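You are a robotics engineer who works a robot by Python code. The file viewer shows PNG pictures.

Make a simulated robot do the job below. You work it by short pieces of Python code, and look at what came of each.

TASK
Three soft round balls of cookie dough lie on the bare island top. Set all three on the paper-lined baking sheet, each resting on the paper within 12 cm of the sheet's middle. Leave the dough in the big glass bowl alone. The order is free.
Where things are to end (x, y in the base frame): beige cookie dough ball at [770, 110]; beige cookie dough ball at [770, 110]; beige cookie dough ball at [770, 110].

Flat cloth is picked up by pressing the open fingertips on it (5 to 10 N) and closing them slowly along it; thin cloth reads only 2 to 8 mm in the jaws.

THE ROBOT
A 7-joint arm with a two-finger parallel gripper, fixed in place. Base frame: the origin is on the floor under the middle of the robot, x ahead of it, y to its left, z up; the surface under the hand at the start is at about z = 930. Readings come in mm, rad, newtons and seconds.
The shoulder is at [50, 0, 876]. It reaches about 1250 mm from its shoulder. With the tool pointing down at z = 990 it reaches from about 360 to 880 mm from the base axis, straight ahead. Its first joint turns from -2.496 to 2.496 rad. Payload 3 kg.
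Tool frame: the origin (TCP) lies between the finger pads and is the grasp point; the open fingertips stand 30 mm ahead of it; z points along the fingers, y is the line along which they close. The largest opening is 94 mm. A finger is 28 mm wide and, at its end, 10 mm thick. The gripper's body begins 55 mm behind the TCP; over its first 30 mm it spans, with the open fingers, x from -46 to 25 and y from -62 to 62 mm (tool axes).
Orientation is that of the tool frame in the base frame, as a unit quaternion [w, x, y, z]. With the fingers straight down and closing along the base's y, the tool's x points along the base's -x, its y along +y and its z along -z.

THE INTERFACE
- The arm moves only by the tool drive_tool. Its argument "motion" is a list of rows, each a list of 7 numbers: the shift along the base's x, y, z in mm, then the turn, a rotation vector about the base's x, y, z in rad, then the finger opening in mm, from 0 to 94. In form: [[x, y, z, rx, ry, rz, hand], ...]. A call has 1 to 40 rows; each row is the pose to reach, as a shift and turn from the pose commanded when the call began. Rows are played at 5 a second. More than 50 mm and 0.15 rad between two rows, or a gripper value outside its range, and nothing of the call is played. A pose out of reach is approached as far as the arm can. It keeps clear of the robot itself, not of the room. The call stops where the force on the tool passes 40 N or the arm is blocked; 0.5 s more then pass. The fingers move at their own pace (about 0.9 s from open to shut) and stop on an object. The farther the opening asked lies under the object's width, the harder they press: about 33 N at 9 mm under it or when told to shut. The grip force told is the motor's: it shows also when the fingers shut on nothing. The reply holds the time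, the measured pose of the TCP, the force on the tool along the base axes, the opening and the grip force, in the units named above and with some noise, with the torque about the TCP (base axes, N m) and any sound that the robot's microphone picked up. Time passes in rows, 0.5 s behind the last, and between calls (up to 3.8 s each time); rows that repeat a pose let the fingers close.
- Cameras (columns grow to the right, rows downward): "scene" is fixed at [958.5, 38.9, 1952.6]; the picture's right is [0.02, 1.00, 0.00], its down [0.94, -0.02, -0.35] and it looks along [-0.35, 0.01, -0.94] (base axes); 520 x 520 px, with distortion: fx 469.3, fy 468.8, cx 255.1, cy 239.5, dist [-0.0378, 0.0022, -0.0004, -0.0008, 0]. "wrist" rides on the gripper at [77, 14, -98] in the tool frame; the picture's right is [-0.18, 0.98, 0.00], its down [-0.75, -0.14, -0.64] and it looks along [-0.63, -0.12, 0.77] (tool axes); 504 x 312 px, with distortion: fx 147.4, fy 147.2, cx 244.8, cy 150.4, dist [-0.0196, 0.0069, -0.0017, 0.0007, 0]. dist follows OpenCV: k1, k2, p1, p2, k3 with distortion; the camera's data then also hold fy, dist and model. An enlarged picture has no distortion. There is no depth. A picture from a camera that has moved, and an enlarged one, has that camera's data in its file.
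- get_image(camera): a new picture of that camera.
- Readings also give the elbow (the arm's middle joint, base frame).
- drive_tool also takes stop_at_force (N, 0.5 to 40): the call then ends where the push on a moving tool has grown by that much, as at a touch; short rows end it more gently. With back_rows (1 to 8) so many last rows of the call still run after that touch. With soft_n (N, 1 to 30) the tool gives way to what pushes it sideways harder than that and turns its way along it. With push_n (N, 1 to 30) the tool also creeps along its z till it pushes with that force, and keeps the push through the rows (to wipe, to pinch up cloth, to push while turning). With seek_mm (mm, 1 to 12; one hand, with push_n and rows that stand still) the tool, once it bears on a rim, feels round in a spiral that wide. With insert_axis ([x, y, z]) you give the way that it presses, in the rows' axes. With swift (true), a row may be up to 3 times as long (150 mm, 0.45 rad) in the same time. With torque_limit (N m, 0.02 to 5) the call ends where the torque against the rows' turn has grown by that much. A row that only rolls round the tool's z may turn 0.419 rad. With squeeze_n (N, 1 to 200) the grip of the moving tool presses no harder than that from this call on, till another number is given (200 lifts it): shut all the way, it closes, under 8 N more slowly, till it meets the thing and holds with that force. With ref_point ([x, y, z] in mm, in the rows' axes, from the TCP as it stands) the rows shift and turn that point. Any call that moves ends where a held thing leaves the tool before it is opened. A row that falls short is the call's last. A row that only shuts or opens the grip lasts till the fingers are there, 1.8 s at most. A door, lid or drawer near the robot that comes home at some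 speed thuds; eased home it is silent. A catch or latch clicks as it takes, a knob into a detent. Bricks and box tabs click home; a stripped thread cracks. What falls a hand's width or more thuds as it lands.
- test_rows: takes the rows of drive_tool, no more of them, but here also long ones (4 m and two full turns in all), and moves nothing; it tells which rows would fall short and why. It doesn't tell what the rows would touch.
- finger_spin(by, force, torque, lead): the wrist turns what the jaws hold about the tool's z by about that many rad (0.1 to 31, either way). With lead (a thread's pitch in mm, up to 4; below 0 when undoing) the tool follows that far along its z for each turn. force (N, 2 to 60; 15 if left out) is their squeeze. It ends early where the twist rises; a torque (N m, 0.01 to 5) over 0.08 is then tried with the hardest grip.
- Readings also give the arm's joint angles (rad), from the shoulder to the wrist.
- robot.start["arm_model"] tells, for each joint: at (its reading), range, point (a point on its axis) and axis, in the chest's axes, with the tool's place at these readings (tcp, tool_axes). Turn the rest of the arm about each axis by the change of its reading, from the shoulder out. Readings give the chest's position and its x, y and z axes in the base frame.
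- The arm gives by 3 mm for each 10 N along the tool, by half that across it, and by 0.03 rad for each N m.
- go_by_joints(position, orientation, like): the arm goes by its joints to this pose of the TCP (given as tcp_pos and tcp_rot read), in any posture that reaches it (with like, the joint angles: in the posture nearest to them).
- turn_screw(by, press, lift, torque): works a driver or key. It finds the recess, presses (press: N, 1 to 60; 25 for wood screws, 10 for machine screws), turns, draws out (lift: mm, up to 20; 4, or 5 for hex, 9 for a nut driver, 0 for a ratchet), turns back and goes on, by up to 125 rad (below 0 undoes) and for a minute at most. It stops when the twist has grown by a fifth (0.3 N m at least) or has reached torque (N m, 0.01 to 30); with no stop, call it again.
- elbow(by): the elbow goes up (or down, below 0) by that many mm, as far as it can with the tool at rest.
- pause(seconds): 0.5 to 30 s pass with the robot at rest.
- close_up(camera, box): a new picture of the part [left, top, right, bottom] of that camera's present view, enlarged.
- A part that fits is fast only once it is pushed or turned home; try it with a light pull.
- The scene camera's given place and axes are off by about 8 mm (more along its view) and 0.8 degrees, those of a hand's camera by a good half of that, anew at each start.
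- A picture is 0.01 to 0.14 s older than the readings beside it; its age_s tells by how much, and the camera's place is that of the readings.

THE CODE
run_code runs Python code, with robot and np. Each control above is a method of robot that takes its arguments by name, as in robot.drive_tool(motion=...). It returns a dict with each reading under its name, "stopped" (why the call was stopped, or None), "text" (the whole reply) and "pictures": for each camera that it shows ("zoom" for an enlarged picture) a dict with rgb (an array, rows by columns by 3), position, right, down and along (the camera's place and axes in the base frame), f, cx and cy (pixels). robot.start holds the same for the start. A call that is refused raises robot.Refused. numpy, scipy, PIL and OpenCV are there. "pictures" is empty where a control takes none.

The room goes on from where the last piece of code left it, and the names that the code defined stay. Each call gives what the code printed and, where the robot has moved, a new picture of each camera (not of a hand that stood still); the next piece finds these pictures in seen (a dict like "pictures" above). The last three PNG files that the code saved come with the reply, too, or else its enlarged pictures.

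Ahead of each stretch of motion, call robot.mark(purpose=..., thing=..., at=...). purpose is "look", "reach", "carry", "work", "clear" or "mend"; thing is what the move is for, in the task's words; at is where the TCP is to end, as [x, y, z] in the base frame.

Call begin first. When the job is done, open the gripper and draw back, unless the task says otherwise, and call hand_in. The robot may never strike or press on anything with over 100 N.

Request:
begin()

```text
The code runs in /workdir/runs/start0.
t: 0.0
tcp_pos: [508.2, 11.1, 1136.9]
tcp_rot: [0.0, 0.0, 1.0, 0.0]
ft_force: [-0.2, -0.5, -0.3]
ft_torque: [0.02, 0.0, -0.01]
gripper_width: 94.0
grip_force: 0.1
joint angles: [0.021, 0.028, -0.047, 0.44, 0.096, 0.433, -0.038]
elbow: [268.1, 19.7, 1499.6]
chest position: [-0.3, 0.3, 960.4]
chest axes: [[1.0, -0.0002, -0.0001], [0.0002, 1.0, 0.0], [0.0001, 0.0, 1.0]]
at 0 s; pictures: scene, wrist
```

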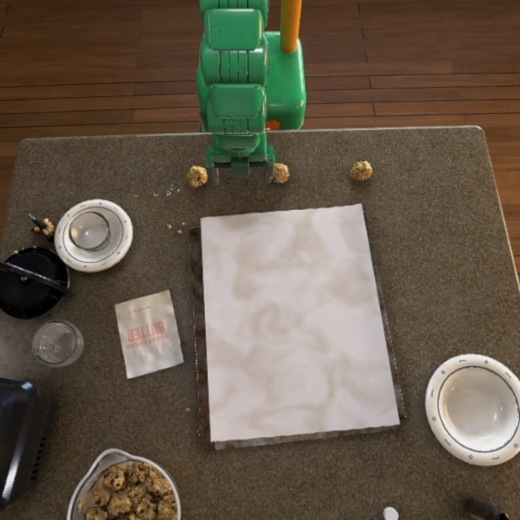

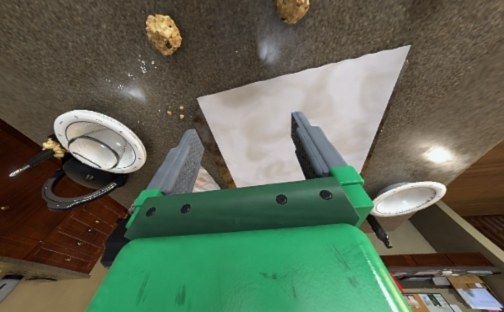

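```python
import numpy as np, cv2
from PIL import Image
print(robot.start.keys())
for k,p in robot.start['pictures'].items():
    print(k,{a:(b if a!='rgb' else b.shape) for a,b in p.items()})
print(robot.start['arm_model'])
z1=robot.close_up(camera='scene',box=[170,140,310,210])
z2=robot.close_up(camera='scene',box=[320,130,400,210])
z3=robot.close_up(camera='scene',box=[160,170,440,460])
for z in (z1,z2,z3):
    print(z['text'],{a:(b if a!='rgb' else b.shape) for a,b in z['pictures']['zoom'].items()})
```

```text
dict_keys(['stopped', 'text', 't', 'tcp_pos', 'tcp_rot', 'ft_force', 'ft_torque', 'gripper_width', 'grip_force', 'joint angles', 'elbow', 'chest position', 'chest axes', 'pictures', 'arm_model'])
scene {'position': array([ 958.5,   38.9, 1952.6]), 'right': array([0.0188, 0.9998, 0.    ]), 'down': array([ 0.938 , -0.0176, -0.3462]), 'along': array([-0.3461,  0.0065, -0.9382]), 'f': 469.3, 'cx': 255.1, 'cy': 239.5, 'fy': 468.8, 'dist': array([-0.0378,  0.0022, -0.0004, -0.0008,  0.    ]), 'model': 'radial', 'age_s': 0.107, 'rgb': (520, 520, 3)}
wrist {'position': array([ 431.5,   27. , 1235. ]), 'right': array([ 0.1831,  0.9831, -0.0011]), 'down': array([ 0.7538, -0.1397,  0.642 ]), 'along': array([ 0.631 , -0.1184, -0.7667]), 'f': 147.4, 'cx': 244.8, 'cy': 150.4, 'fy': 147.2, 'dist': array([-0.0196,  0.0069, -0.0017,  0.0007,  0.    ]), 'model': 'radial', 'age_s': 0.11, 'rgb': (312, 504, 3)}
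{'at': [0.02025, 0.02793, -0.04695, 0.43947, 0.09687, 0.43337, -0.03822], 'range': [[-2.46091, 2.46091], [-0.41888, 0.64577], [-0.62832, 0.62832], [-0.29671, 0.64577], [-2.86234, 2.86234], [-0.68068, 0.68068], [-3.00197, 3.00197]], 'point': [[50.0, 0.0, -84.8], [56.8, -0.2, 163.7], [70.6, 3.4, 326.7], [266.4, 20.8, 538.5], [345.2, 17.8, 516.7], [508.4, 11.5, 371.0], [508.4, 11.5, 311.0]], 'axis': [[0.0001, 0.0, -1.0], [0.0606, 2.9994, 0.0001], [1.9926, -0.0403, -0.1674], [0.0491, 3.9823, -0.3732], [0.963, -0.0369, -0.267], [0.1148, 2.9978, -0.0003], [0.0001, -0.0001, -1.0]], 'slides': [False, False, False, False, False, False, False], 'tcp': [508.5, 11.5, 176.0], 'tool_axes': [[-1.0, 0.0001, -0.0001], [0.0001, 1.0, -0.0001], [0.0001, -0.0001, -1.0]]}
3.71 times; it has an f, cx and cy of its own {'position': array([ 958.5,   38.9, 1952.6]), 'right': array([0.0188, 0.9998, 0.    ]), 'down': array([ 0.938 , -0.0176, -0.3462]), 'along': array([-0.3461,  0.0065, -0.9382]), 'f': 1739.1, 'cx': 315.9, 'cy': 499.4, 'age_s': 0.107, 'rgb': (520, 520, 3)}
6.44 times; it has an f, cx and cy of its own {'position': array([ 958.5,   38.9, 1952.6]), 'right': array([0.0188, 0.9998, 0.    ]), 'down': array([ 0.938 , -0.0176, -0.3462]), 'along': array([-0.3461,  0.0065, -0.9382]), 'f': 3020.7, 'cx': -418.5, 'cy': 710.1, 'age_s': 0.107, 'rgb': (520, 520, 3)}
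1.77 times; it has an f, cx and cy of its own {'position': array([ 958.5,   38.9, 1952.6]), 'right': array([0.0188, 0.9998, 0.    ]), 'down': array([ 0.938 , -0.0176, -0.3462]), 'along': array([-0.3461,  0.0065, -0.9382]), 'f': 829.3, 'cx': 178.6, 'cy': 123.6, 'age_s': 0.107, 'rgb': (520, 520, 3)}
at 0 s; pictures: 002_zoom.png, 003_zoom.png, 004_zoom.png
```

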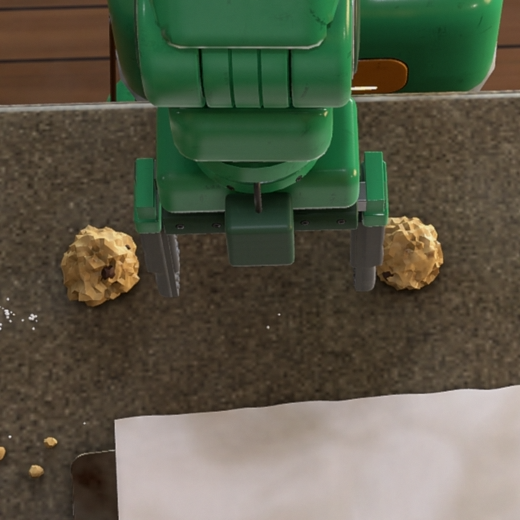

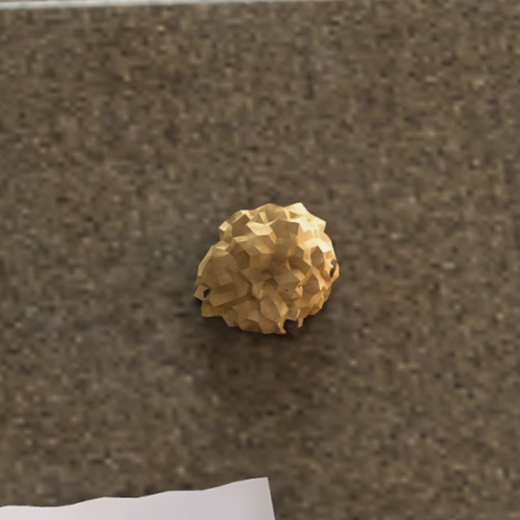

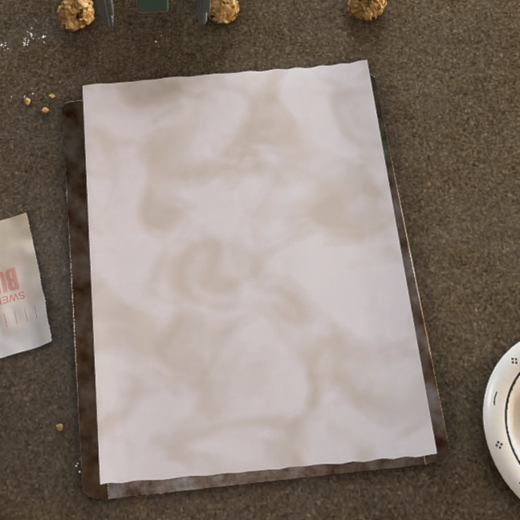

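```python
def ray(p,u,v):
    if 'dist' in p:
        K=np.array([[p['f'],0,p['cx']],[0,p.get('fy',p['f']),p['cy']],[0,0,1]])
        x,y=cv2.undistortPoints(np.array([[[u,v]]],float),K,np.array(p['dist']))[0,0]
    else:
        x,y=(u-p['cx'])/p['f'],(v-p['cy'])/p['f']
    d=x*p['right']+y*p['down']+p['along']
    return np.array(p['position']),d/np.linalg.norm(d)
def onz(p,u,v,z):
    o,d=ray(p,u,v); return o+d*(z-o[2])/d[2]
def proj(p,P):
    q=np.array(P,float)-p['position']; c=np.array([q@p['right'],q@p['down'],q@p['along']])
    K=np.array([[p['f'],0,p['cx']],[0,p.get('fy',p['f']),p['cy']],[0,0,1]])
    return cv2.projectPoints(c[None],np.zeros(3),np.zeros(3),K,np.array(p.get('dist',np.zeros(5)),float))[0][0,0]
def tri(rs):
    A=np.zeros((3,3));b=np.zeros(3)
    for o,d in rs:
        M=np.eye(3)-np.outer(d,d);A+=M;b+=M@o
    X=np.linalg.solve(A,b)
    return X,[np.linalg.norm(np.cross(X-o,d)) for o,d in rs]
S=robot.start['pictures']['scene'];W=robot.start['pictures']['wrist']
Z1,Z2,Z3=[z['pictures']['zoom'] for z in (z1,z2,z3)]
print('A',onz(Z1,100,265,952),'B',onz(Z1,407,253,952),'C',onz(Z2,268,268,952))
print(tri([ray(Z1,100,265),ray(W,163.5,34)]))
print(tri([ray(Z1,407,253),ray(W,293,7)]))
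for uv in [(83,85),(367,60),(437,454),(100,484)]: print(onz(Z3,*uv,945))
print(tri([ray(Z3,83,85),ray(W,197,97)]),tri([ray(Z3,367,60),ray(W,410,45)]))
print('size',76/1739*np.linalg.norm(onz(Z1,100,265,952)-Z1['position']),138/3020*np.linalg.norm(onz(Z2,268,268,952)-Z1['position']))
for s in (-1,1):
    print(proj(Z1,[508.2,11.1+s*52,1107]),proj(W,[508.2,11.1+s*47,1107]))
w1=robot.close_up(camera='wrist',box=[120,0,330,130])
w2=robot.close_up(camera='wrist',box=[130,70,400,230])
```

```text
A [425.55075611 -90.44589188 952.        ] B [420.57004366 107.95854395 952.        ] C [418.35276577 305.298959   952.        ]
(array([417.43660318, -95.52651203, 942.94139242]), [np.float64(4.710200301270672), np.float64(4.710200301270844)])
(array([419.64017863, 103.2665155 , 945.6928457 ]), [np.float64(5.492921037632925), np.float64(5.492921037632966)])
[530.22614086 -79.04561586 945.        ]
[501.18612256 298.61577061 945.        ]
[989.83376397 330.10811854 945.        ]
[1013.80829621  -49.86783112  945.        ]
(array([522.73276943, -85.19654402, 932.648206  ]), [np.float64(5.027490168815833), np.float64(5.027490168815877)]) (array([500.97760782, 297.24735967, 936.33324541]), [np.float64(4.632621859949906), np.float64(4.632621859949826)])
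size 49.86706039443166 53.36639103768878
[154.12120775 264.32915458] [199.2909367 135.5181062]
[344.71473052 261.14345177] [290.93044629 120.83088645]
at 0 s; pictures: 005_zoom.png, 006_zoom.png
```

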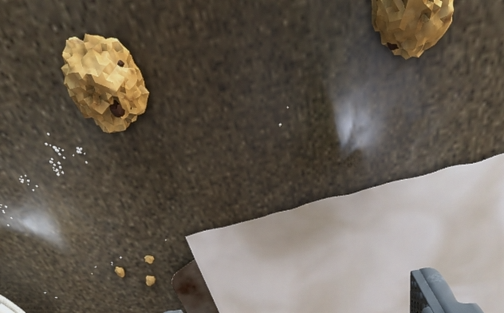

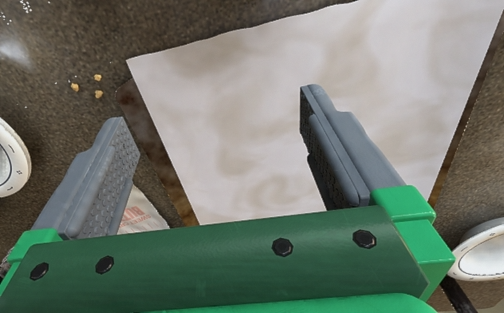

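```python
cur=np.array([508.2,11.1,1136.9])
pts=[(416,98,1030),(416,98,965),(416,98,1040),(810,110,1040),(810,110,968),(810,110,1040),(419,-100,1040),(419,-100,965),(419,-100,1040),(735,55,1040),(735,55,968),(735,55,1040),(413,295,1040),(413,295,965),(413,295,1040),(735,165,1040),(735,165,968),(700,165,1100)]
r=robot.test_rows(motion=[list(np.array(p)-cur)+[0,0,0,80] for p in pts])
print(r['text'])
Wz=w1['pictures']['zoom']
for z in (945,950,955): print(z,onz(Wz,105,83,z),onz(W,293,7,z))
# crumbs on the top, seen by both cameras
for a,b in [((150,259),(51,441)),((150,280),(36,470)),((280,124),(268,326))]:
    print(onz(Wz,*a,932),onz(Z1,*b,932))
```

```text
every row is in reach
945 [415.70464876 -99.3230399  945.        ] [421.42525041  98.08077698 945.        ]
950 [415.9769824  -97.14505645 950.        ] [421.59895299  96.85524634 950.        ]
955 [416.24931604 -94.96707301 955.        ] [421.77265557  95.6297157  955.        ]
[ 537.54782056 -131.85486002  932.        ] [ 539.42978649 -121.03294873  932.        ]
[ 557.02314053 -141.33449068  932.        ] [ 558.96910265 -129.80361603  932.        ]
[459.38359142   6.78981752 932.        ] [461.4115206   17.12257463 932.        ]
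at 0 s; pictures: scene, wrist
```

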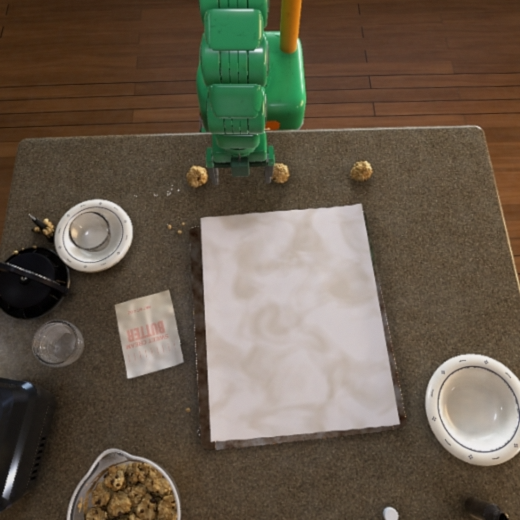

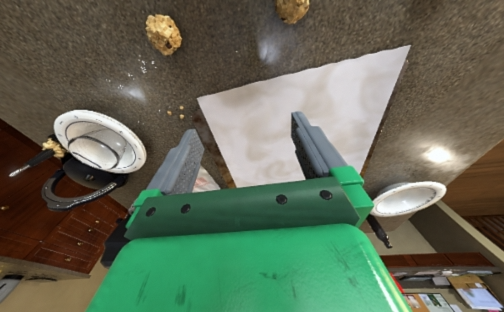

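```python
cmd=np.array([508.2,11.1,1136.9]); hand=94.0
def path_rows(way,blend=40,vmax=42,acc=14):
    """rounded polyline from cmd through way, sampled with an easy start and end"""
    P=[cmd.copy()]+[np.array(w,float) for w in way]
    D=[P[0]]
    for i in range(1,len(P)-1):
        a,b,c=P[i-1],P[i],P[i+1]
        la,lc=np.linalg.norm(a-b),np.linalg.norm(c-b)
        ra=min(blend,la*(0.7 if i==1 else 0.5)); rc=min(blend,lc*(0.7 if i==len(P)-2 else 0.5))
        p0=b+(a-b)/la*ra; p2=b+(c-b)/lc*rc
        for t in np.linspace(0,1,15): D.append((1-t)**2*p0+2*t*(1-t)*b+t*t*p2)
    D.append(P[-1]); D=np.array(D)
    s=np.r_[0,np.cumsum(np.linalg.norm(np.diff(D,axis=0),axis=1))]; L=s[-1]
    n=1
    while True:
        v=np.array([min(vmax,acc*(k+0.7),acc*(n-k-0.5)) for k in range(n)])
        if v.sum()>=L: break
        n+=1
    q=np.cumsum(v)/v.sum()*L
    return np.array([np.interp(q,s,D[:,k]) for k in range(3)]).T
def go(way,h=None,blend=40,vmax=42,acc=14,**kw):
    global cmd,hand
    X=path_rows(way,blend,vmax,acc); h=hand if h is None else h
    r=robot.drive_tool(motion=[[float(a) for a in x-cmd]+[0,0,0,float(h)] for x in X],**kw)
    hand=h
    cmd=X[-1].copy() if not r['stopped'] else np.array(r['tcp_pos'],float)
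    print(len(X),'rows;',r['text']); return r
robot.mark(purpose='reach',thing='cookie dough ball (middle)',at=[417,98,965])
r=go([(417,98,1075),(417,98,1025)],h=80)
w=robot.close_up(camera='wrist',box=[170,40,320,170])
```

```text
8 rows; t: 2.0
tcp_pos: [418.5, 97.5, 1023.6]
tcp_rot: [-0.001, 0.0, 1.0, 0.0]
ft_force: [0.0, 0.1, 0.0]
ft_torque: [0.0, -0.01, 0.01]
gripper_width: 79.8
grip_force: 0.0
joint angles: [-0.232, -0.002, -0.093, 0.569, 0.239, 0.295, 0.079]
elbow: [232.5, 80.4, 1460.6]
joints allow a turn about the tool's z of: [1.745, -4.014]
chest position: [-0.3, 0.3, 960.4]
chest axes: [[1.0, -0.0002, 0.0], [0.0002, 1.0, 0.0], [0.0, 0.0, 1.0]]
at 2 s; pictures: scene, wrist, 010_zoom.png
```

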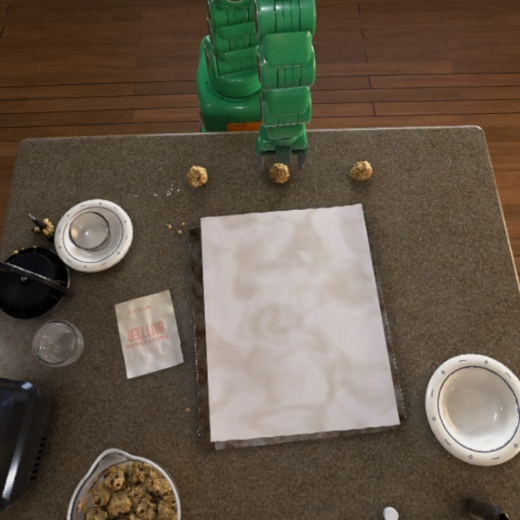

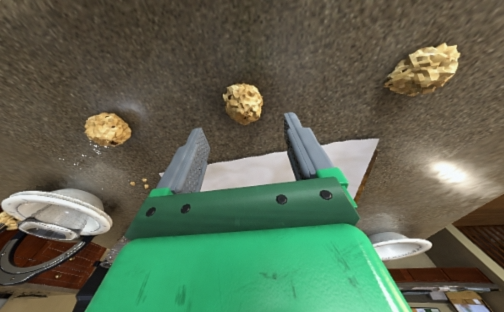

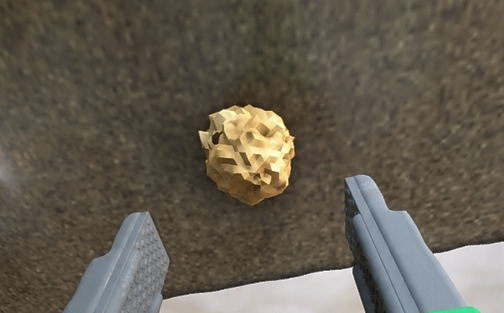

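```python
W2=seen['wrist'];Wz2=w['pictures']['zoom']
zs=robot.close_up(camera='scene',box=[240,130,320,210])['pictures']['zoom']
for z in (945,950,955): print(z,'B',onz(Wz2,248,153,z),'A',onz(W2,109,130,z),'C',onz(W2,421,71,z))
print(tri([ray(Wz,105,83),ray(W2,109,130)]))
print(tri([ray(W,293,7),ray(Wz2,248,153)]))
print('paper corner',tri([ray(W,410,45),ray(W2,379,138.5)]))
print('size',90/Wz2['f']*np.linalg.norm(onz(Wz2,248,153,950)-Wz2['position']))
```

```text
945 B [411.00469687  96.5902125  945.        ] A [413.60449082 -97.64564856 945.        ] C [411.01164989 292.62232226 945.        ]
950 B [409.01080302  97.02157346 950.        ] A [411.53686487 -91.70561315 950.        ] C [409.01755886 287.49406581 950.        ]
955 B [407.01690918  97.45293442 955.        ] A [409.46923893 -85.76557774 955.        ] C [407.02346782 282.36580937 955.        ]
(array([ 415.17754587, -100.92770245,  941.93682299]), [np.float64(0.43249697532666104), np.float64(0.43249697532673237)])
(array([418.77116534,  98.28600926, 931.7104346 ]), [np.float64(3.7008974127401086), np.float64(3.700897412740051)])
paper corner (array([501.50728194, 285.32422407, 943.57411662]), [np.float64(0.4428546573295106), np.float64(0.4428546573296039)])
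size 47.45181259936221
at 2 s; pictures: 012_zoom.png
```

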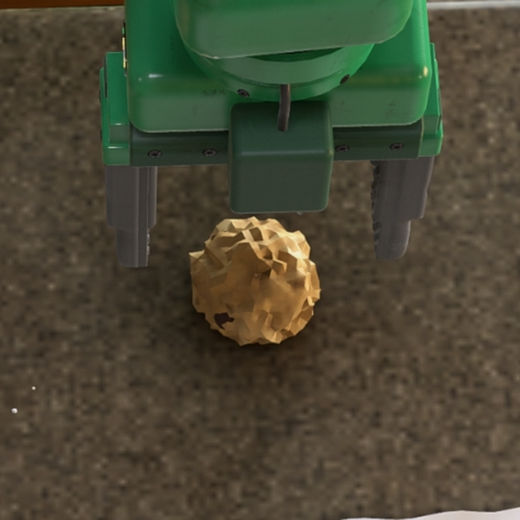

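```python
wa=robot.close_up(camera='wrist',box=[50,100,190,195])['pictures']['zoom']
wc=robot.close_up(camera='wrist',box=[350,30,490,150])['pictures']['zoom']
zs2=robot.close_up(camera='scene',box=[140,160,220,240])['pictures']['zoom']
print(onz(zs,255,281,945))
```

```text
[416.91545544 107.67474409 945.        ]
at 2 s; pictures: 013_zoom.png, 014_zoom.png, 015_zoom.png
```

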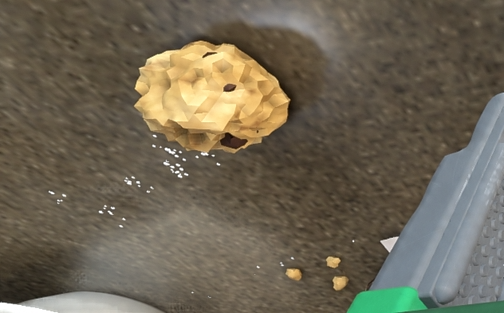

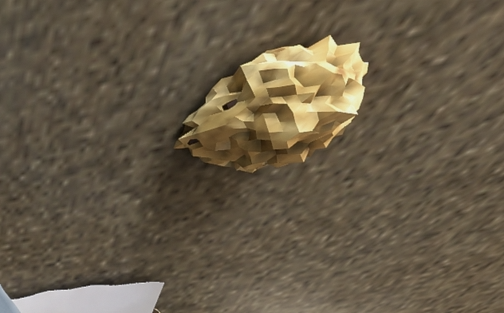

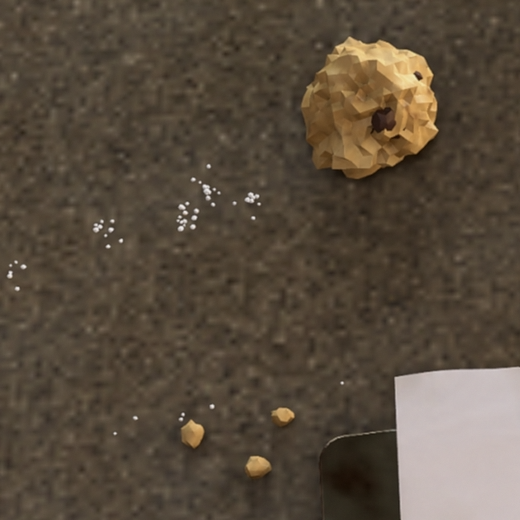

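```python
from scipy.optimize import least_squares
from scipy.spatial.transform import Rotation as Rot
def cone(p,uv):
    im=cv2.GaussianBlur(p['rgb'],(3,3),0).astype(int)
    m=((im[...,0]-im[...,2]>55)&(im[...,0]>95)|((im[...,0]>215)&(im[...,0]-im[...,2]>25))).astype(np.uint8)
    m=cv2.morphologyEx(m,cv2.MORPH_CLOSE,np.ones((5,5),np.uint8))
    cs,_=cv2.findContours(m,cv2.RETR_EXTERNAL,cv2.CHAIN_APPROX_NONE)
    c=max(cs,key=lambda c:cv2.pointPolygonTest(c,(float(uv[0]),float(uv[1])),True))[:,0]
    D=np.array([ray(p,*q)[1] for q in c]); n=np.linalg.lstsq(D,np.ones(len(D)),rcond=None)[0]
    ang=np.arccos(1/np.linalg.norm(n)); return (np.array(p['position']),n/np.linalg.norm(n)),ang
obs={
 'crumb1':[('w',ray(Wz,150,259)),('w',ray(wa,333,262)),('s',ray(zs2,283,416))],
 'crumb2':[('w',ray(Wz,150.5,280)),('w',ray(wa,340,283)),('s',ray(zs2,258,466))],
 'crumb3':[('w',ray(Wz,119.5,272)),('w',ray(wa,293.5,274)),('s',ray(zs2,192.5,433))],
 'sugar1':[('w',ray(Wz,56.5,166)),('w',ray(wa,177,170)),('s',ray(zs2,187,217))],
 'sugar2':[('w',ray(Wz,24,181)),('w',ray(wa,132,181)),('s',ray(zs2,101,227))],
 'pc1':[('w',ray(Wz,186,236)),('w',ray(wa,380,241.5)),('s',ray(zs2,395,377))],
 'pc2':[('w',ray(W,410.5,45)),('w',ray(wc,164,282)),('s',ray(Z2,268,477))],
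 'A':[('w',cone(Wz,(105,83))[0]),('w',cone(wa,(210,100))[0]),('s',cone(zs2,(360,100))[0])],
 'B':[('w',cone(Wz2,(248,153))[0]),('s',cone(zs,(255,281))[0])],
 'C':[('w',cone(wc,(280,110))[0]),('s',cone(Z2,(268,268))[0])],
}
names=list(obs)
X0=np.array([tri([o[1] for o in obs[n]])[0] for n in names])
def res(v):
    R=[]; off={'w':(v[0:3],v[3:6]),'s':(v[6:9],v[9:12])}
    for i,n in enumerate(names):
        X=v[12+3*i:15+3*i]
        for c,(o,d) in obs[n]:
            t,rv=off[c]; q=X-(o+t); dd=Rot.from_rotvec(rv).apply(d)
            R+=list(np.cross(q,dd)/(1.5 if n in 'ABC' else 0.7))
    # fingertip midpoints in the scene camera (y only)
    for p,uv,P in [(Z1,(267,290),[518,11.1,1107]),(zs,(262.5,263),[428.5,97.5,994])]:
        o,d=ray(p,*uv);o=o+v[6:9];d=Rot.from_rotvec(v[9:12]).apply(d);Q=o+d*(P[2]-o[2])/d[2]
        R+=[(Q[1]-P[1])/0.7,(Q[0]-P[0])/4]
    R+=list(v[0:3]/3)+list(v[3:6]/0.005)+list(v[6:9]/np.array([6,6,10]))+list(v[9:12]/0.009)
    return np.array(R)
f=least_squares(res,np.r_[np.zeros(12),X0.ravel()],x_scale='jac')
print(f.cost,np.round(f.x[:12],4))
sd=np.sqrt(np.diag(np.linalg.inv(f.jac.T@f.jac)))
for i,n in enumerate(names): print(n,np.round(f.x[12+3*i:15+3*i],1),np.round(sd[12+3*i:15+3*i],1))
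for n,p,uv in [('A',Wz,(105,83)),('A',wa,(210,100)),('A',zs2,(360,100)),('B',Wz2,(248,153)),('B',zs,(255,281)),('C',wc,(280,110)),('C',Z2,(268,268))]:
    i=names.index(n);X=f.x[12+3*i:15+3*i]
    print(n,2*np.sin(cone(p,uv)[1])*np.linalg.norm(X-p['position']))
```

```text
8.20516539031704 [-2.3257e+00  1.6849e+00  2.5373e+00 -3.0000e-03  1.0000e-03  4.8000e-03
 -2.6989e+00 -4.3440e+00 -4.8019e+00 -6.1000e-03  4.0000e-03 -6.0000e-04]
crumb1 [ 535.4 -130.8  935.3] [2.5 1.2 3. ]
crumb2 [ 554.8 -139.   936. ] [2.5 1.3 3. ]
crumb3 [ 541.7 -163.3  935.9] [2.5 1.3 3. ]
sugar1 [ 453.4 -169.5  932.4] [2.6 1.2 3. ]
sugar2 [ 457.2 -201.5  932. ] [2.6 1.3 3. ]
pc1 [521.4 -90.2 936.3] [2.4 1.1 2.9]
pc2 [497.3 286.5 946.7] [2.4 1.1 3.2]
A [ 414.2 -101.1  942.7] [2.6 1.5 3.4]
B [409.6 100.7 942.5] [2.5 1.3 3.7]
C [409.4 296.5 945.4] [2.6 1.9 3.8]
A 47.62241289242357
A 47.1070055850923
A 49.48882408725407
B 43.95021687581587
B 37.07824005777334
C 41.538680797249384
C 48.564996972043886
at 2 s; pictures: none, as the robot has not moved
```

```python
def grip(h,n=1,**kw):
    global hand
    r=robot.drive_tool(motion=[[0,0,0,0,0,0,float(h)]]*n,**kw); hand=h; print(r['text']); return r
robot.mark(purpose='reach',thing='cookie dough ball (middle)',at=[411,98,965])
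r=go([(411,98,1000),(411,98,965)],vmax=25,acc=10)
if not r['stopped'] and np.linalg.norm(r['ft_force'])<4:
    r=grip(0,squeeze_n=5)
w=robot.close_up(camera='wrist',box=[170,70,320,200])
zs=robot.close_up(camera='scene',box=[240,130,320,210])
```

```text
5 rows; t: 3.3
tcp_pos: [411.5, 97.4, 964.5]
tcp_rot: [0.0, 0.0, 1.0, 0.0]
ft_force: [-0.1, -0.2, 0.4]
ft_torque: [0.0, 0.01, -0.01]
gripper_width: 79.8
grip_force: 0.1
joint angles: [-0.257, 0.023, -0.075, 0.604, 0.244, 0.225, 0.075]
elbow: [264.6, 88.4, 1433.8]
joints allow a turn about the tool's z of: [2.793, -4.014]
chest position: [-0.3, 0.3, 960.4]
chest axes: [[1.0, -0.0002, 0.0], [0.0002, 1.0, 0.0], [0.0, 0.0, 1.0]]
t: 6.8
tcp_pos: [411.2, 100.2, 964.3]
tcp_rot: [0.0, 0.0, 1.0, 0.0]
ft_force: [0.6, -0.1, -0.1]
mean force: [-0.1, 0.0, 0.01]
ft_torque: [-0.01, -0.02, -0.02]
gripper_width: 34.9
grip_force: 3.9
joint angles: [-0.258, 0.023, -0.077, 0.604, 0.244, 0.225, 0.077]
elbow: [264.4, 87.0, 1431.6]
joints allow a turn about the tool's z of: [2.793, -4.014]
chest position: [-0.3, 0.3, 960.4]
chest axes: [[1.0, -0.0002, -0.0001], [0.0002, 1.0, 0.0], [0.0001, 0.0, 1.0]]
at 7 s; pictures: scene, wrist, 018_zoom.png, 019_zoom.png
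```

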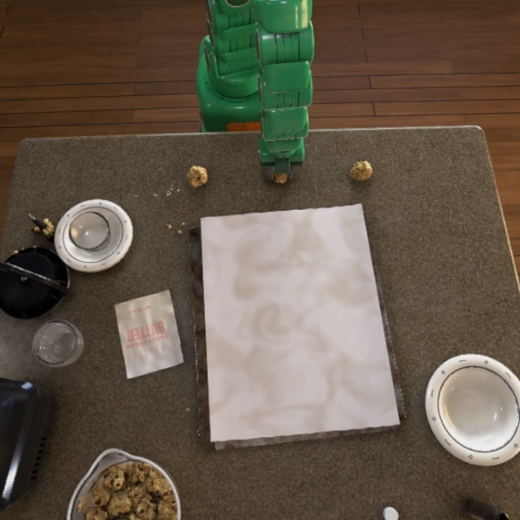

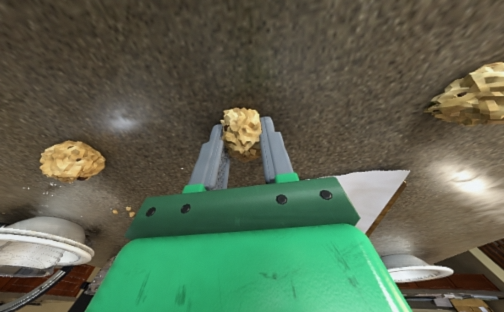

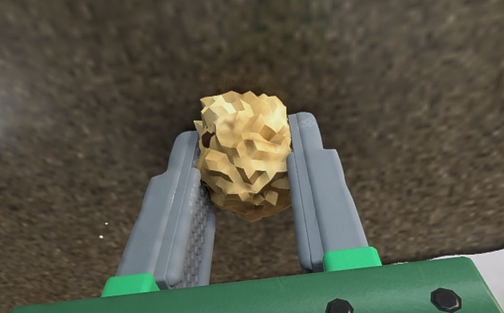

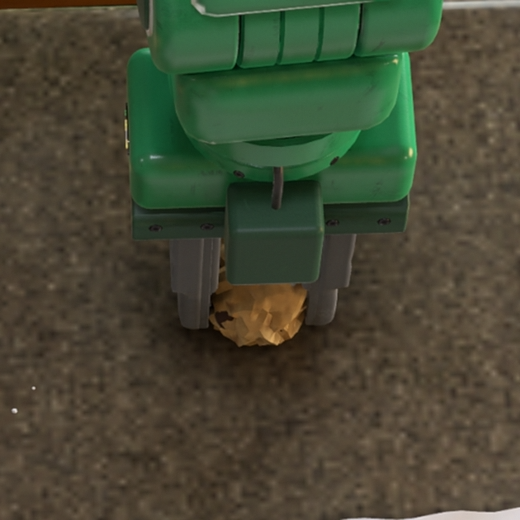

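```python
W3=seen['wrist']
wa3=robot.close_up(camera='wrist',box=[20,120,160,225])['pictures']['zoom']
cmd=np.array([411.,100.3,965.])
robot.mark(purpose='carry',thing='cookie dough ball (middle)',at=[810,110,969])
r=go([(411,100,1040),(810,110,1040),(810,110,988)],blend=60)
w=robot.close_up(camera='wrist',box=[170,70,320,200])
zs=robot.close_up(camera='scene',box=[220,280,360,420])
```

```text
15 rows; t: 10.2
tcp_pos: [811.8, 108.7, 988.9]
tcp_rot: [0.0, 0.0, 1.0, 0.0]
ft_force: [0.5, -0.2, -0.1]
ft_torque: [0.04, 0.02, 0.02]
gripper_width: 31.8
grip_force: 3.7
joint angles: [0.0, 0.321, -0.098, 0.166, 0.11, 0.504, 0.155]
elbow: [551.8, 67.0, 1309.9]
joints allow a turn about the tool's z of: [2.793, -3.316]
chest position: [-0.2, 0.3, 960.4]
chest axes: [[1.0, -0.0002, -0.0001], [0.0002, 1.0, 0.0], [0.0001, 0.0, 1.0]]
at 10 s; pictures: scene, wrist, 021_zoom.png, 023_zoom.png, 024_zoom.png
```

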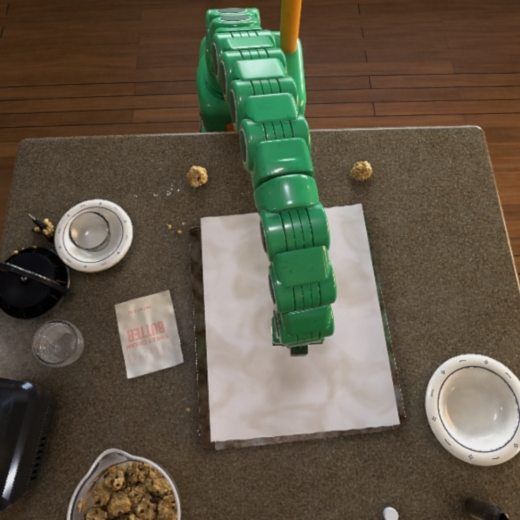

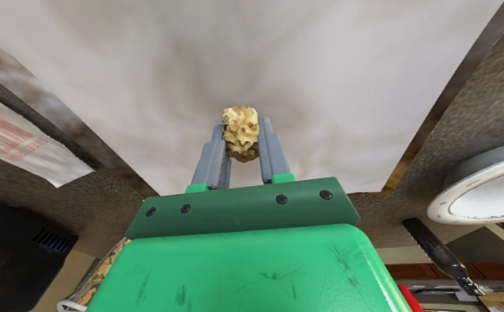

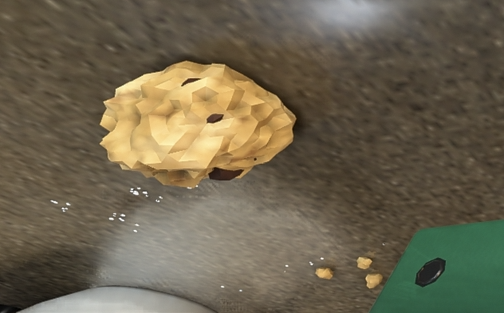

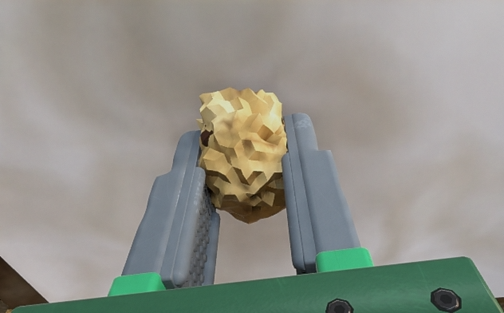

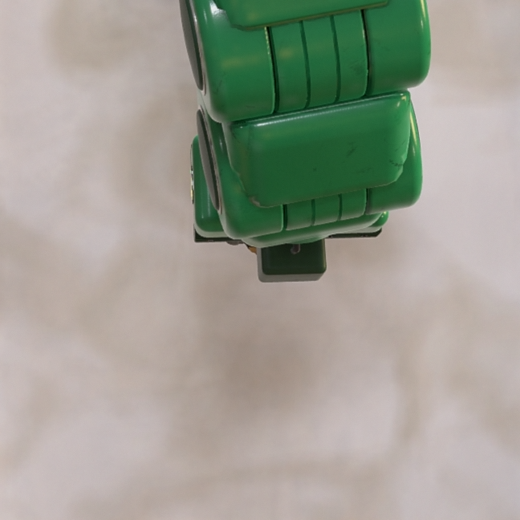

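```python
r=go([(810,110,963)],vmax=4,acc=4,stop_at_force=1.2,squeeze_n=2)
w=robot.close_up(camera='wrist',box=[170,70,320,200])
```

```text
8 rows; t: 12.2
tcp_pos: [809.6, 108.4, 969.3]
tcp_rot: [0.0, 0.0, 1.0, -0.001]
ft_force: [0.5, -1.0, 0.2]
ft_torque: [-0.02, -0.01, -0.03]
gripper_width: 31.8
grip_force: 2.5
joint angles: [-0.002, 0.323, -0.099, 0.178, 0.112, 0.485, 0.154]
elbow: [558.7, 72.4, 1299.1]
joints allow a turn about the tool's z of: [2.793, -3.316]
chest position: [-0.2, 0.3, 960.4]
chest axes: [[1.0, -0.0002, -0.0001], [0.0002, 1.0, 0.0], [0.0001, 0.0, 1.0]]
stopped in row 8: the force on the tool changed by as much as was asked; the commanded pose now lies on the row's line, as far along as the tool got
at 12 s; pictures: scene, wrist, 027_zoom.png
```

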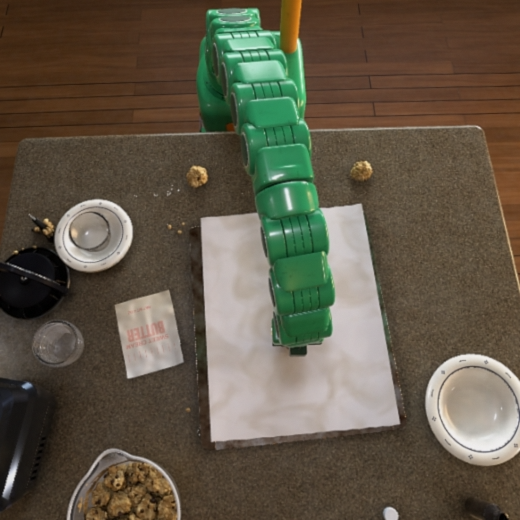

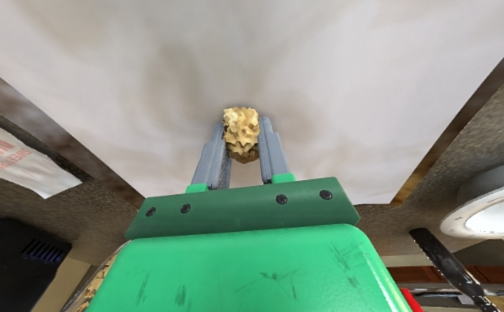

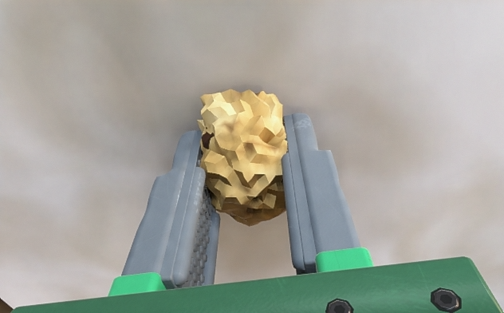

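```python
cmd=np.array([810,110,969.3])
robot.mark(purpose='clear',thing='cookie dough ball (middle)',at=[810,110,1040])
r=grip(74)
if r['gripper_width']>60:
    robot.mark(purpose='reach',thing='cookie dough ball (right)',at=[414,-101,965])
    r=go([(810,110,1055),(414,-101,1055),(414,-101,1008)],blend=50)
    w=robot.close_up(camera='wrist',box=[170,50,320,180])
    zs=robot.close_up(camera='scene',box=[255,295,345,385])
```

```text
t: 13.1
tcp_pos: [808.9, 110.3, 970.7]
tcp_rot: [0.0, 0.0, 1.0, -0.001]
ft_force: [-0.3, 0.5, 0.0]
mean force: [0.3, -0.18, -0.22]
ft_torque: [0.02, -0.03, -0.04]
gripper_width: 73.9
grip_force: 0.0
joint angles: [-0.002, 0.323, -0.099, 0.176, 0.112, 0.487, 0.154]
elbow: [556.2, 70.0, 1298.9]
joints allow a turn about the tool's z of: [2.793, -3.316]
chest position: [-0.2, 0.3, 960.4]
chest axes: [[1.0, -0.0002, -0.0001], [0.0002, 1.0, 0.0], [0.0001, 0.0, 1.0]]
16 rows; t: 16.7
tcp_pos: [414.3, -102.2, 1008.1]
tcp_rot: [0.0, 0.0, 1.0, 0.0]
ft_force: [0.0, -0.8, -0.4]
ft_torque: [-0.04, -0.01, -0.01]
gripper_width: 73.9
grip_force: 0.1
joint angles: [0.265, 0.003, 0.028, 0.579, -0.08, 0.272, -0.211]
elbow: [242.2, -62.8, 1455.8]
joints allow a turn about the tool's z of: [4.014, -3.491]
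chest position: [-0.3, 0.3, 960.4]
chest axes: [[1.0, -0.0002, 0.0], [0.0002, 1.0, 0.0], [0.0, 0.0, 1.0]]
at 17 s; pictures: scene, wrist, 031_zoom.png, 032_zoom.png
```

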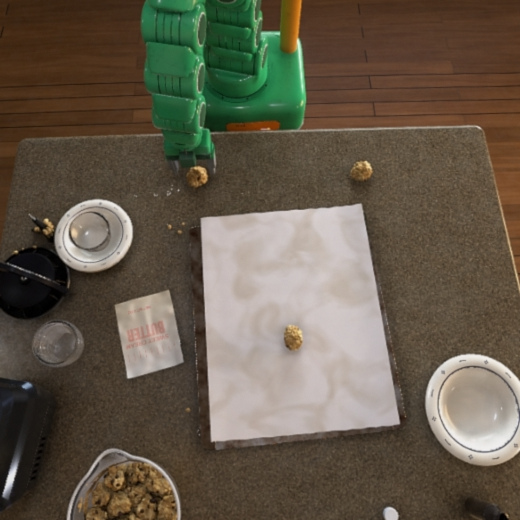

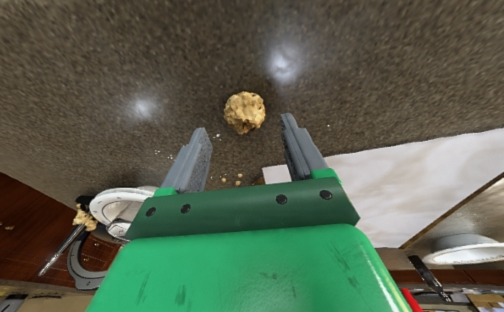

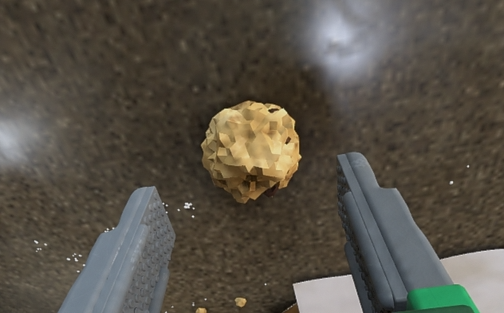

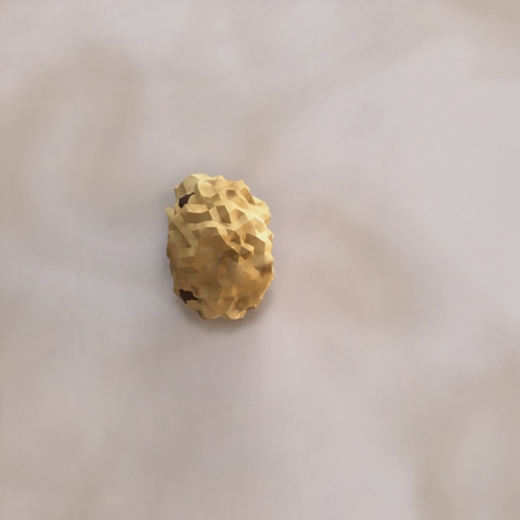

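```python
def est(p,uv,z=943):
    (o,d),a=cone(p,uv); o=o+f.x[0:3]; d=Rot.from_rotvec(f.x[3:6]).apply(d); return o+d*(z-o[2])/d[2]
A=est(w['pictures']['zoom'],(251,150)); print(A, onz(w['pictures']['zoom'],251,150,943))
assert np.linalg.norm(A[:2]-[414,-101])<7
tx,ty=(A[:2]+[414,-101])/2
robot.mark(purpose='reach',thing='cookie dough ball (right)',at=[float(tx),float(ty),965])
r=go([(tx,ty+0.5,964.5)],vmax=25,acc=10)
if not r['stopped'] and np.linalg.norm(r['ft_force'])<4:
    r=grip(0,squeeze_n=2)
w=robot.close_up(camera='wrist',box=[170,70,320,200])
```

```text
[408.34031154 -98.40350636 943.        ] [ 412.68748538 -101.90152785  943.        ]
4 rows; t: 17.8
tcp_pos: [410.7, -99.0, 965.8]
tcp_rot: [0.0, 0.0, 1.0, -0.001]
ft_force: [-0.2, -0.2, 0.8]
ft_torque: [-0.01, 0.03, 0.0]
gripper_width: 73.9
grip_force: 0.1
joint angles: [0.265, 0.023, 0.024, 0.604, -0.079, 0.22, -0.206]
elbow: [267.9, -71.4, 1432.3]
joints allow a turn about the tool's z of: [4.014, -3.491]
chest position: [-0.3, 0.3, 960.4]
chest axes: [[1.0, -0.0002, 0.0], [0.0002, 1.0, 0.0], [0.0, 0.0, 1.0]]
t: 20.1
tcp_pos: [411.2, -99.6, 965.4]
tcp_rot: [0.001, 0.0, 1.0, -0.001]
ft_force: [-0.9, 0.8, 0.8]
mean force: [-0.08, -0.06, 0.09]
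ft_torque: [0.0, -0.03, 0.01]
gripper_width: 41.8
grip_force: 1.6
joint angles: [0.265, 0.021, 0.024, 0.604, -0.079, 0.22, -0.206]
elbow: [267.4, -69.0, 1433.2]
joints allow a turn about the tool's z of: [4.014, -3.491]
chest position: [-0.3, 0.3, 960.4]
chest axes: [[1.0, -0.0002, 0.0], [0.0002, 1.0, 0.0], [0.0, 0.0, 1.0]]
at 20 s; pictures: scene, wrist, 036_zoom.png
```

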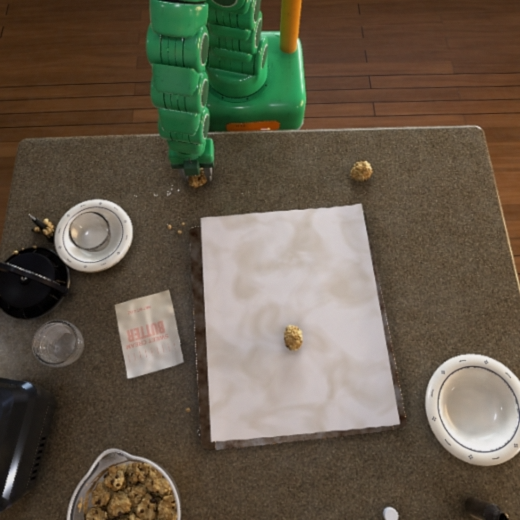

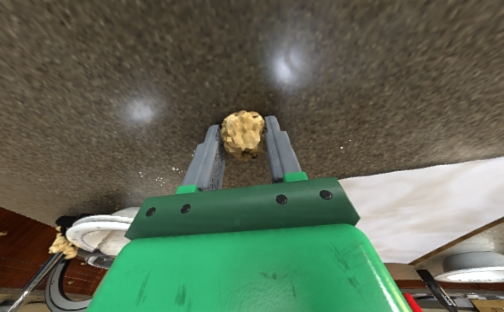

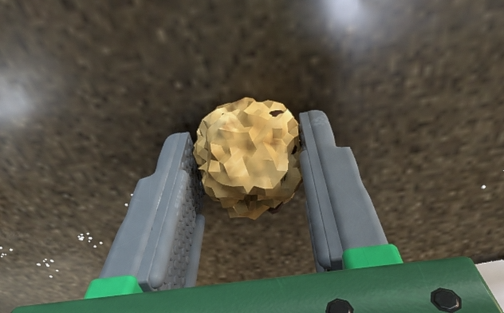

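```python
robot.mark(purpose='carry',thing='cookie dough ball (right)',at=[735,58,970])
r=go([(cmd[0],cmd[1],1030),(735,58,1030),(735,58,980)],blend=50,vmax=40,acc=11)
if not r['stopped'] and r['gripper_width']>30:
    r=go([(735,58,966)],vmax=4,acc=4,stop_at_force=1.2)
w=robot.close_up(camera='wrist',box=[170,70,320,200])
```

```text
15 rows; t: 23.5
tcp_pos: [736.1, 55.6, 980.3]
tcp_rot: [-0.001, 0.0, 1.0, 0.001]
ft_force: [0.3, 0.8, -0.7]
ft_torque: [0.01, -0.02, 0.02]
gripper_width: 38.3
grip_force: 2.1
joint angles: [-0.009, 0.243, -0.059, 0.291, 0.096, 0.415, 0.056]
elbow: [500.8, 41.5, 1356.8]
joints allow a turn about the tool's z of: [2.967, -3.142]
chest position: [-0.2, 0.3, 960.4]
chest axes: [[1.0, -0.0002, -0.0001], [0.0002, 1.0, 0.0], [0.0001, 0.0, 1.0]]
5 rows; t: 25.0
tcp_pos: [735.9, 55.3, 969.7]
tcp_rot: [0.0, -0.001, 1.0, 0.002]
ft_force: [0.5, -0.6, -0.4]
ft_torque: [-0.02, -0.01, 0.06]
gripper_width: 38.3
grip_force: 2.3
joint angles: [-0.009, 0.246, -0.059, 0.297, 0.096, 0.403, 0.054]
elbow: [505.0, 41.6, 1348.4]
joints allow a turn about the tool's z of: [2.967, -3.142]
chest position: [-0.2, 0.3, 960.4]
chest axes: [[1.0, -0.0002, -0.0001], [0.0002, 1.0, 0.0], [0.0001, 0.0, 1.0]]
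stopped in row 5: the force on the tool changed by as much as was asked; the commanded pose now lies on the row's line, as far along as the tool got
at 25 s; pictures: scene, wrist, 040_zoom.png
```

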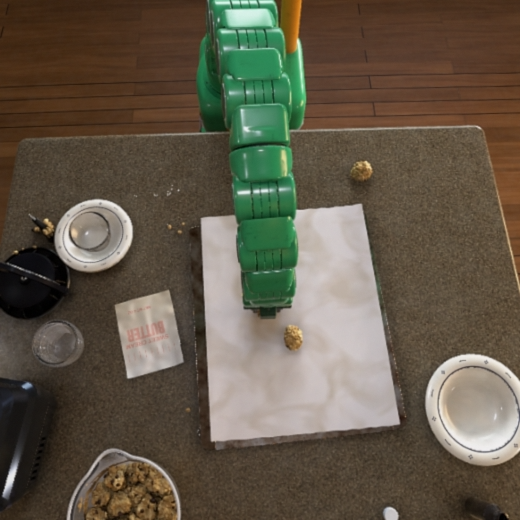

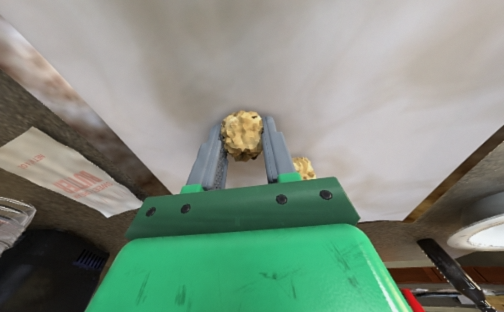

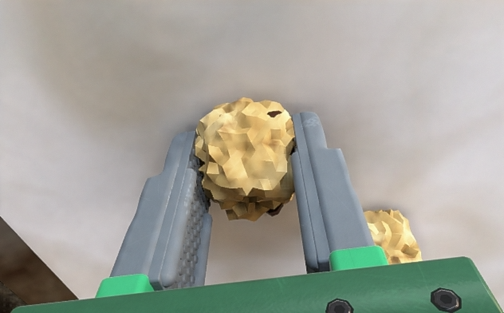

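```python
cmd=np.array([735.3,56.5,969.7])
robot.mark(purpose='clear',thing='cookie dough ball (right)',at=[735,57,1040])
r=grip(74)
if r['gripper_width']>60:
    robot.mark(purpose='reach',thing='cookie dough ball (left)',at=[409,296,965])
    r=go([(735.3,56.5,1055),(409,296,1055),(409,296,1008)],blend=50)
    w=robot.close_up(camera='wrist',box=[170,50,320,180])
    zs=robot.close_up(camera='scene',box=[235,265,345,375])
```

```text
t: 25.8
tcp_pos: [735.4, 55.1, 969.2]
tcp_rot: [0.0, -0.001, 1.0, 0.002]
ft_force: [-0.5, -0.3, 0.0]
mean force: [0.14, 0.36, 0.27]
ft_torque: [0.01, -0.01, 0.05]
gripper_width: 74.2
grip_force: 0.1
joint angles: [-0.009, 0.246, -0.059, 0.297, 0.096, 0.405, 0.054]
elbow: [503.6, 41.9, 1351.2]
joints allow a turn about the tool's z of: [2.967, -3.142]
chest position: [-0.2, 0.3, 960.4]
chest axes: [[1.0, -0.0002, -0.0001], [0.0002, 1.0, 0.0], [0.0001, 0.0, 1.0]]
15 rows; t: 29.1
tcp_pos: [411.3, 295.6, 1005.9]
tcp_rot: [-0.001, 0.0, 1.0, 0.0]
ft_force: [0.8, -0.3, 0.7]
ft_torque: [0.0, -0.01, 0.01]
gripper_width: 74.2
grip_force: 0.1
joint angles: [-0.579, 0.063, -0.188, 0.506, 0.457, 0.321, 0.38]
elbow: [226.1, 223.2, 1431.9]
joints allow a turn about the tool's z of: [1.745, -4.363]
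chest position: [-0.3, 0.4, 960.4]
chest axes: [[1.0, -0.0002, 0.0], [0.0002, 1.0, -0.0001], [0.0, 0.0001, 1.0]]
at 29 s; pictures: scene, wrist, 044_zoom.png, 045_zoom.png
```

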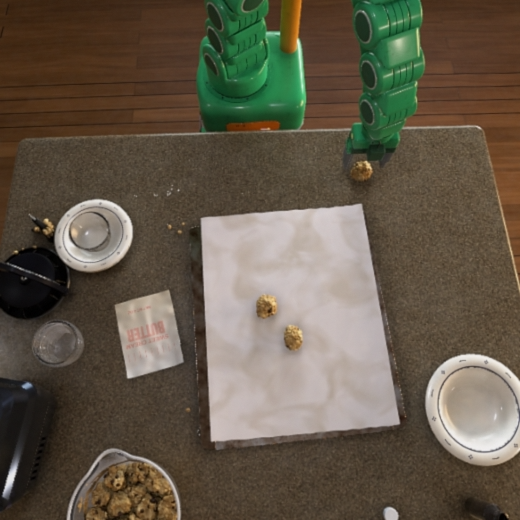

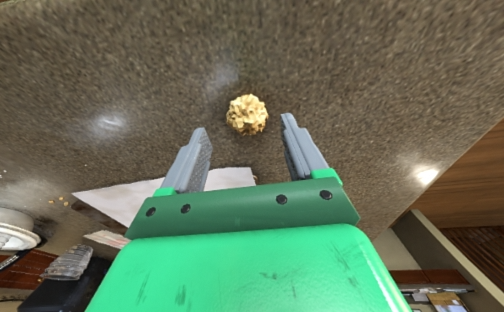

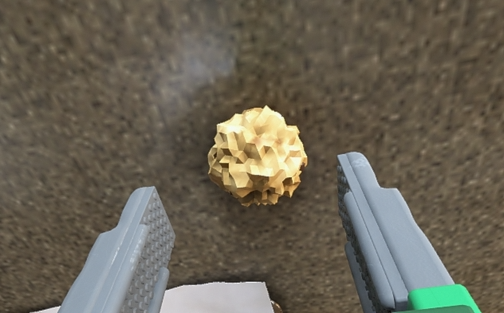

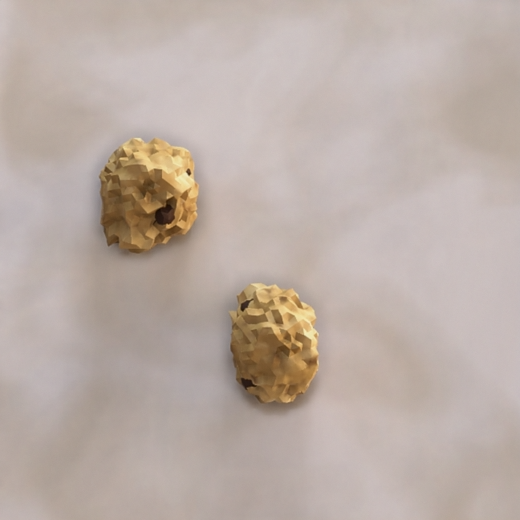

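```python
print(est(w['pictures']['zoom'],(257,157)), onz(w['pictures']['zoom'],257,157,943))
robot.mark(purpose='reach',thing='cookie dough ball (left)',at=[410,298.5,965])
r=go([(409.5,298.5,965)],vmax=25,acc=10)
if not r['stopped'] and np.linalg.norm(r['ft_force'])<4:
    r=grip(0,squeeze_n=2)
w=robot.close_up(camera='wrist',box=[170,70,320,200])
```

```text
[410.6889399 299.2708596 943.       ] [412.45911229 297.2027341  943.        ]
4 rows; t: 30.2
tcp_pos: [408.6, 299.1, 962.9]
tcp_rot: [-0.001, 0.0, 1.0, 0.0]
ft_force: [1.3, 0.1, 0.0]
ft_torque: [0.01, 0.02, 0.0]
gripper_width: 74.2
grip_force: 0.0
joint angles: [-0.609, 0.084, -0.175, 0.525, 0.466, 0.278, 0.374]
elbow: [244.6, 234.5, 1406.3]
joints allow a turn about the tool's z of: [2.443, -4.363]
chest position: [-0.3, 0.4, 960.4]
chest axes: [[1.0, -0.0002, 0.0], [0.0002, 1.0, -0.0001], [0.0, 0.0001, 1.0]]
t: 32.8
tcp_pos: [409.0, 298.6, 963.0]
tcp_rot: [0.0, 0.0, 1.0, 0.0]
ft_force: [0.2, -0.1, 0.5]
mean force: [-0.16, 0.09, -0.07]
ft_torque: [0.01, -0.01, 0.0]
gripper_width: 40.9
grip_force: 1.8
joint angles: [-0.609, 0.084, -0.175, 0.525, 0.466, 0.278, 0.372]
elbow: [244.6, 234.5, 1406.3]
joints allow a turn about the tool's z of: [2.443, -4.363]
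chest position: [-0.3, 0.4, 960.4]
chest axes: [[1.0, -0.0002, 0.0], [0.0002, 1.0, -0.0001], [0.0, 0.0001, 1.0]]
at 33 s; pictures: scene, wrist, 049_zoom.png
```

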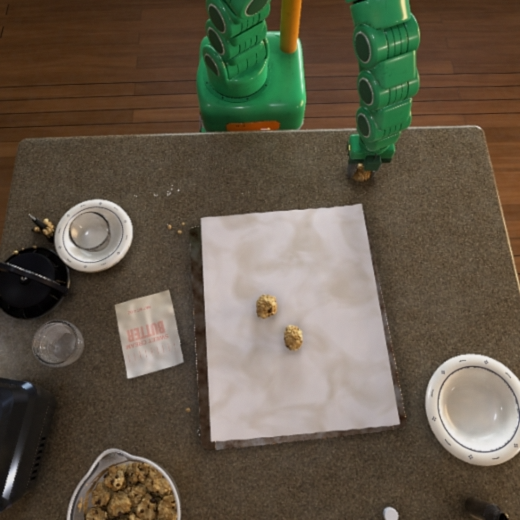

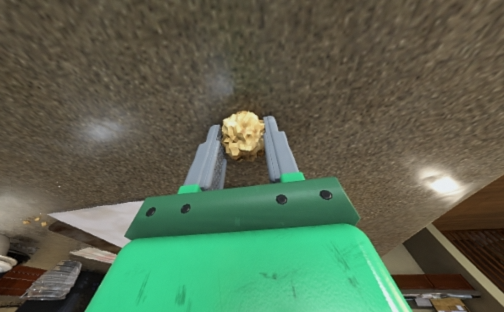

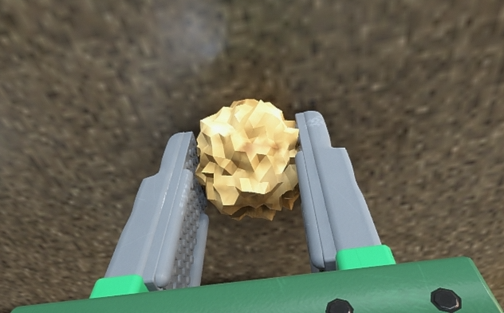

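```python
robot.mark(purpose='carry',thing='cookie dough ball (left)',at=[735,162,968])
r=go([(cmd[0],cmd[1],1030),(735,162,1030),(735,162,979)],blend=50,vmax=40,acc=11)
if not r['stopped'] and r['gripper_width']>30:
    r=go([(735,162,965)],vmax=4,acc=4,stop_at_force=1.2)
w=robot.close_up(camera='wrist',box=[170,70,320,200])
```

```text
15 rows; t: 36.3
tcp_pos: [736.9, 161.4, 976.7]
tcp_rot: [-0.001, 0.0, 1.0, 0.0]
ft_force: [-0.2, 0.1, -0.3]
ft_torque: [0.01, -0.01, -0.01]
gripper_width: 41.2
grip_force: 0.9
joint angles: [-0.096, 0.258, -0.108, 0.269, 0.161, 0.429, 0.202]
elbow: [502.1, 113.7, 1343.5]
joints allow a turn about the tool's z of: [2.793, -3.142]
chest position: [-0.2, 0.3, 960.4]
chest axes: [[1.0, -0.0002, -0.0001], [0.0002, 1.0, 0.0], [0.0001, 0.0, 1.0]]
5 rows; t: 37.9
tcp_pos: [734.2, 160.8, 966.9]
tcp_rot: [0.0, 0.0, 1.0, 0.0]
ft_force: [1.0, 0.0, 1.3]
ft_torque: [-0.02, 0.02, 0.05]
gripper_width: 41.2
grip_force: 1.5
joint angles: [-0.098, 0.26, -0.108, 0.276, 0.162, 0.419, 0.199]
elbow: [500.9, 115.3, 1335.2]
joints allow a turn about the tool's z of: [2.793, -3.142]
chest position: [-0.2, 0.3, 960.4]
chest axes: [[1.0, -0.0002, -0.0001], [0.0002, 1.0, 0.0], [0.0001, 0.0, 1.0]]
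stopped in row 5: the force on the tool changed by as much as was asked; the commanded pose now lies on the row's line, as far along as the tool got
at 38 s; pictures: scene, wrist, 053_zoom.png
```

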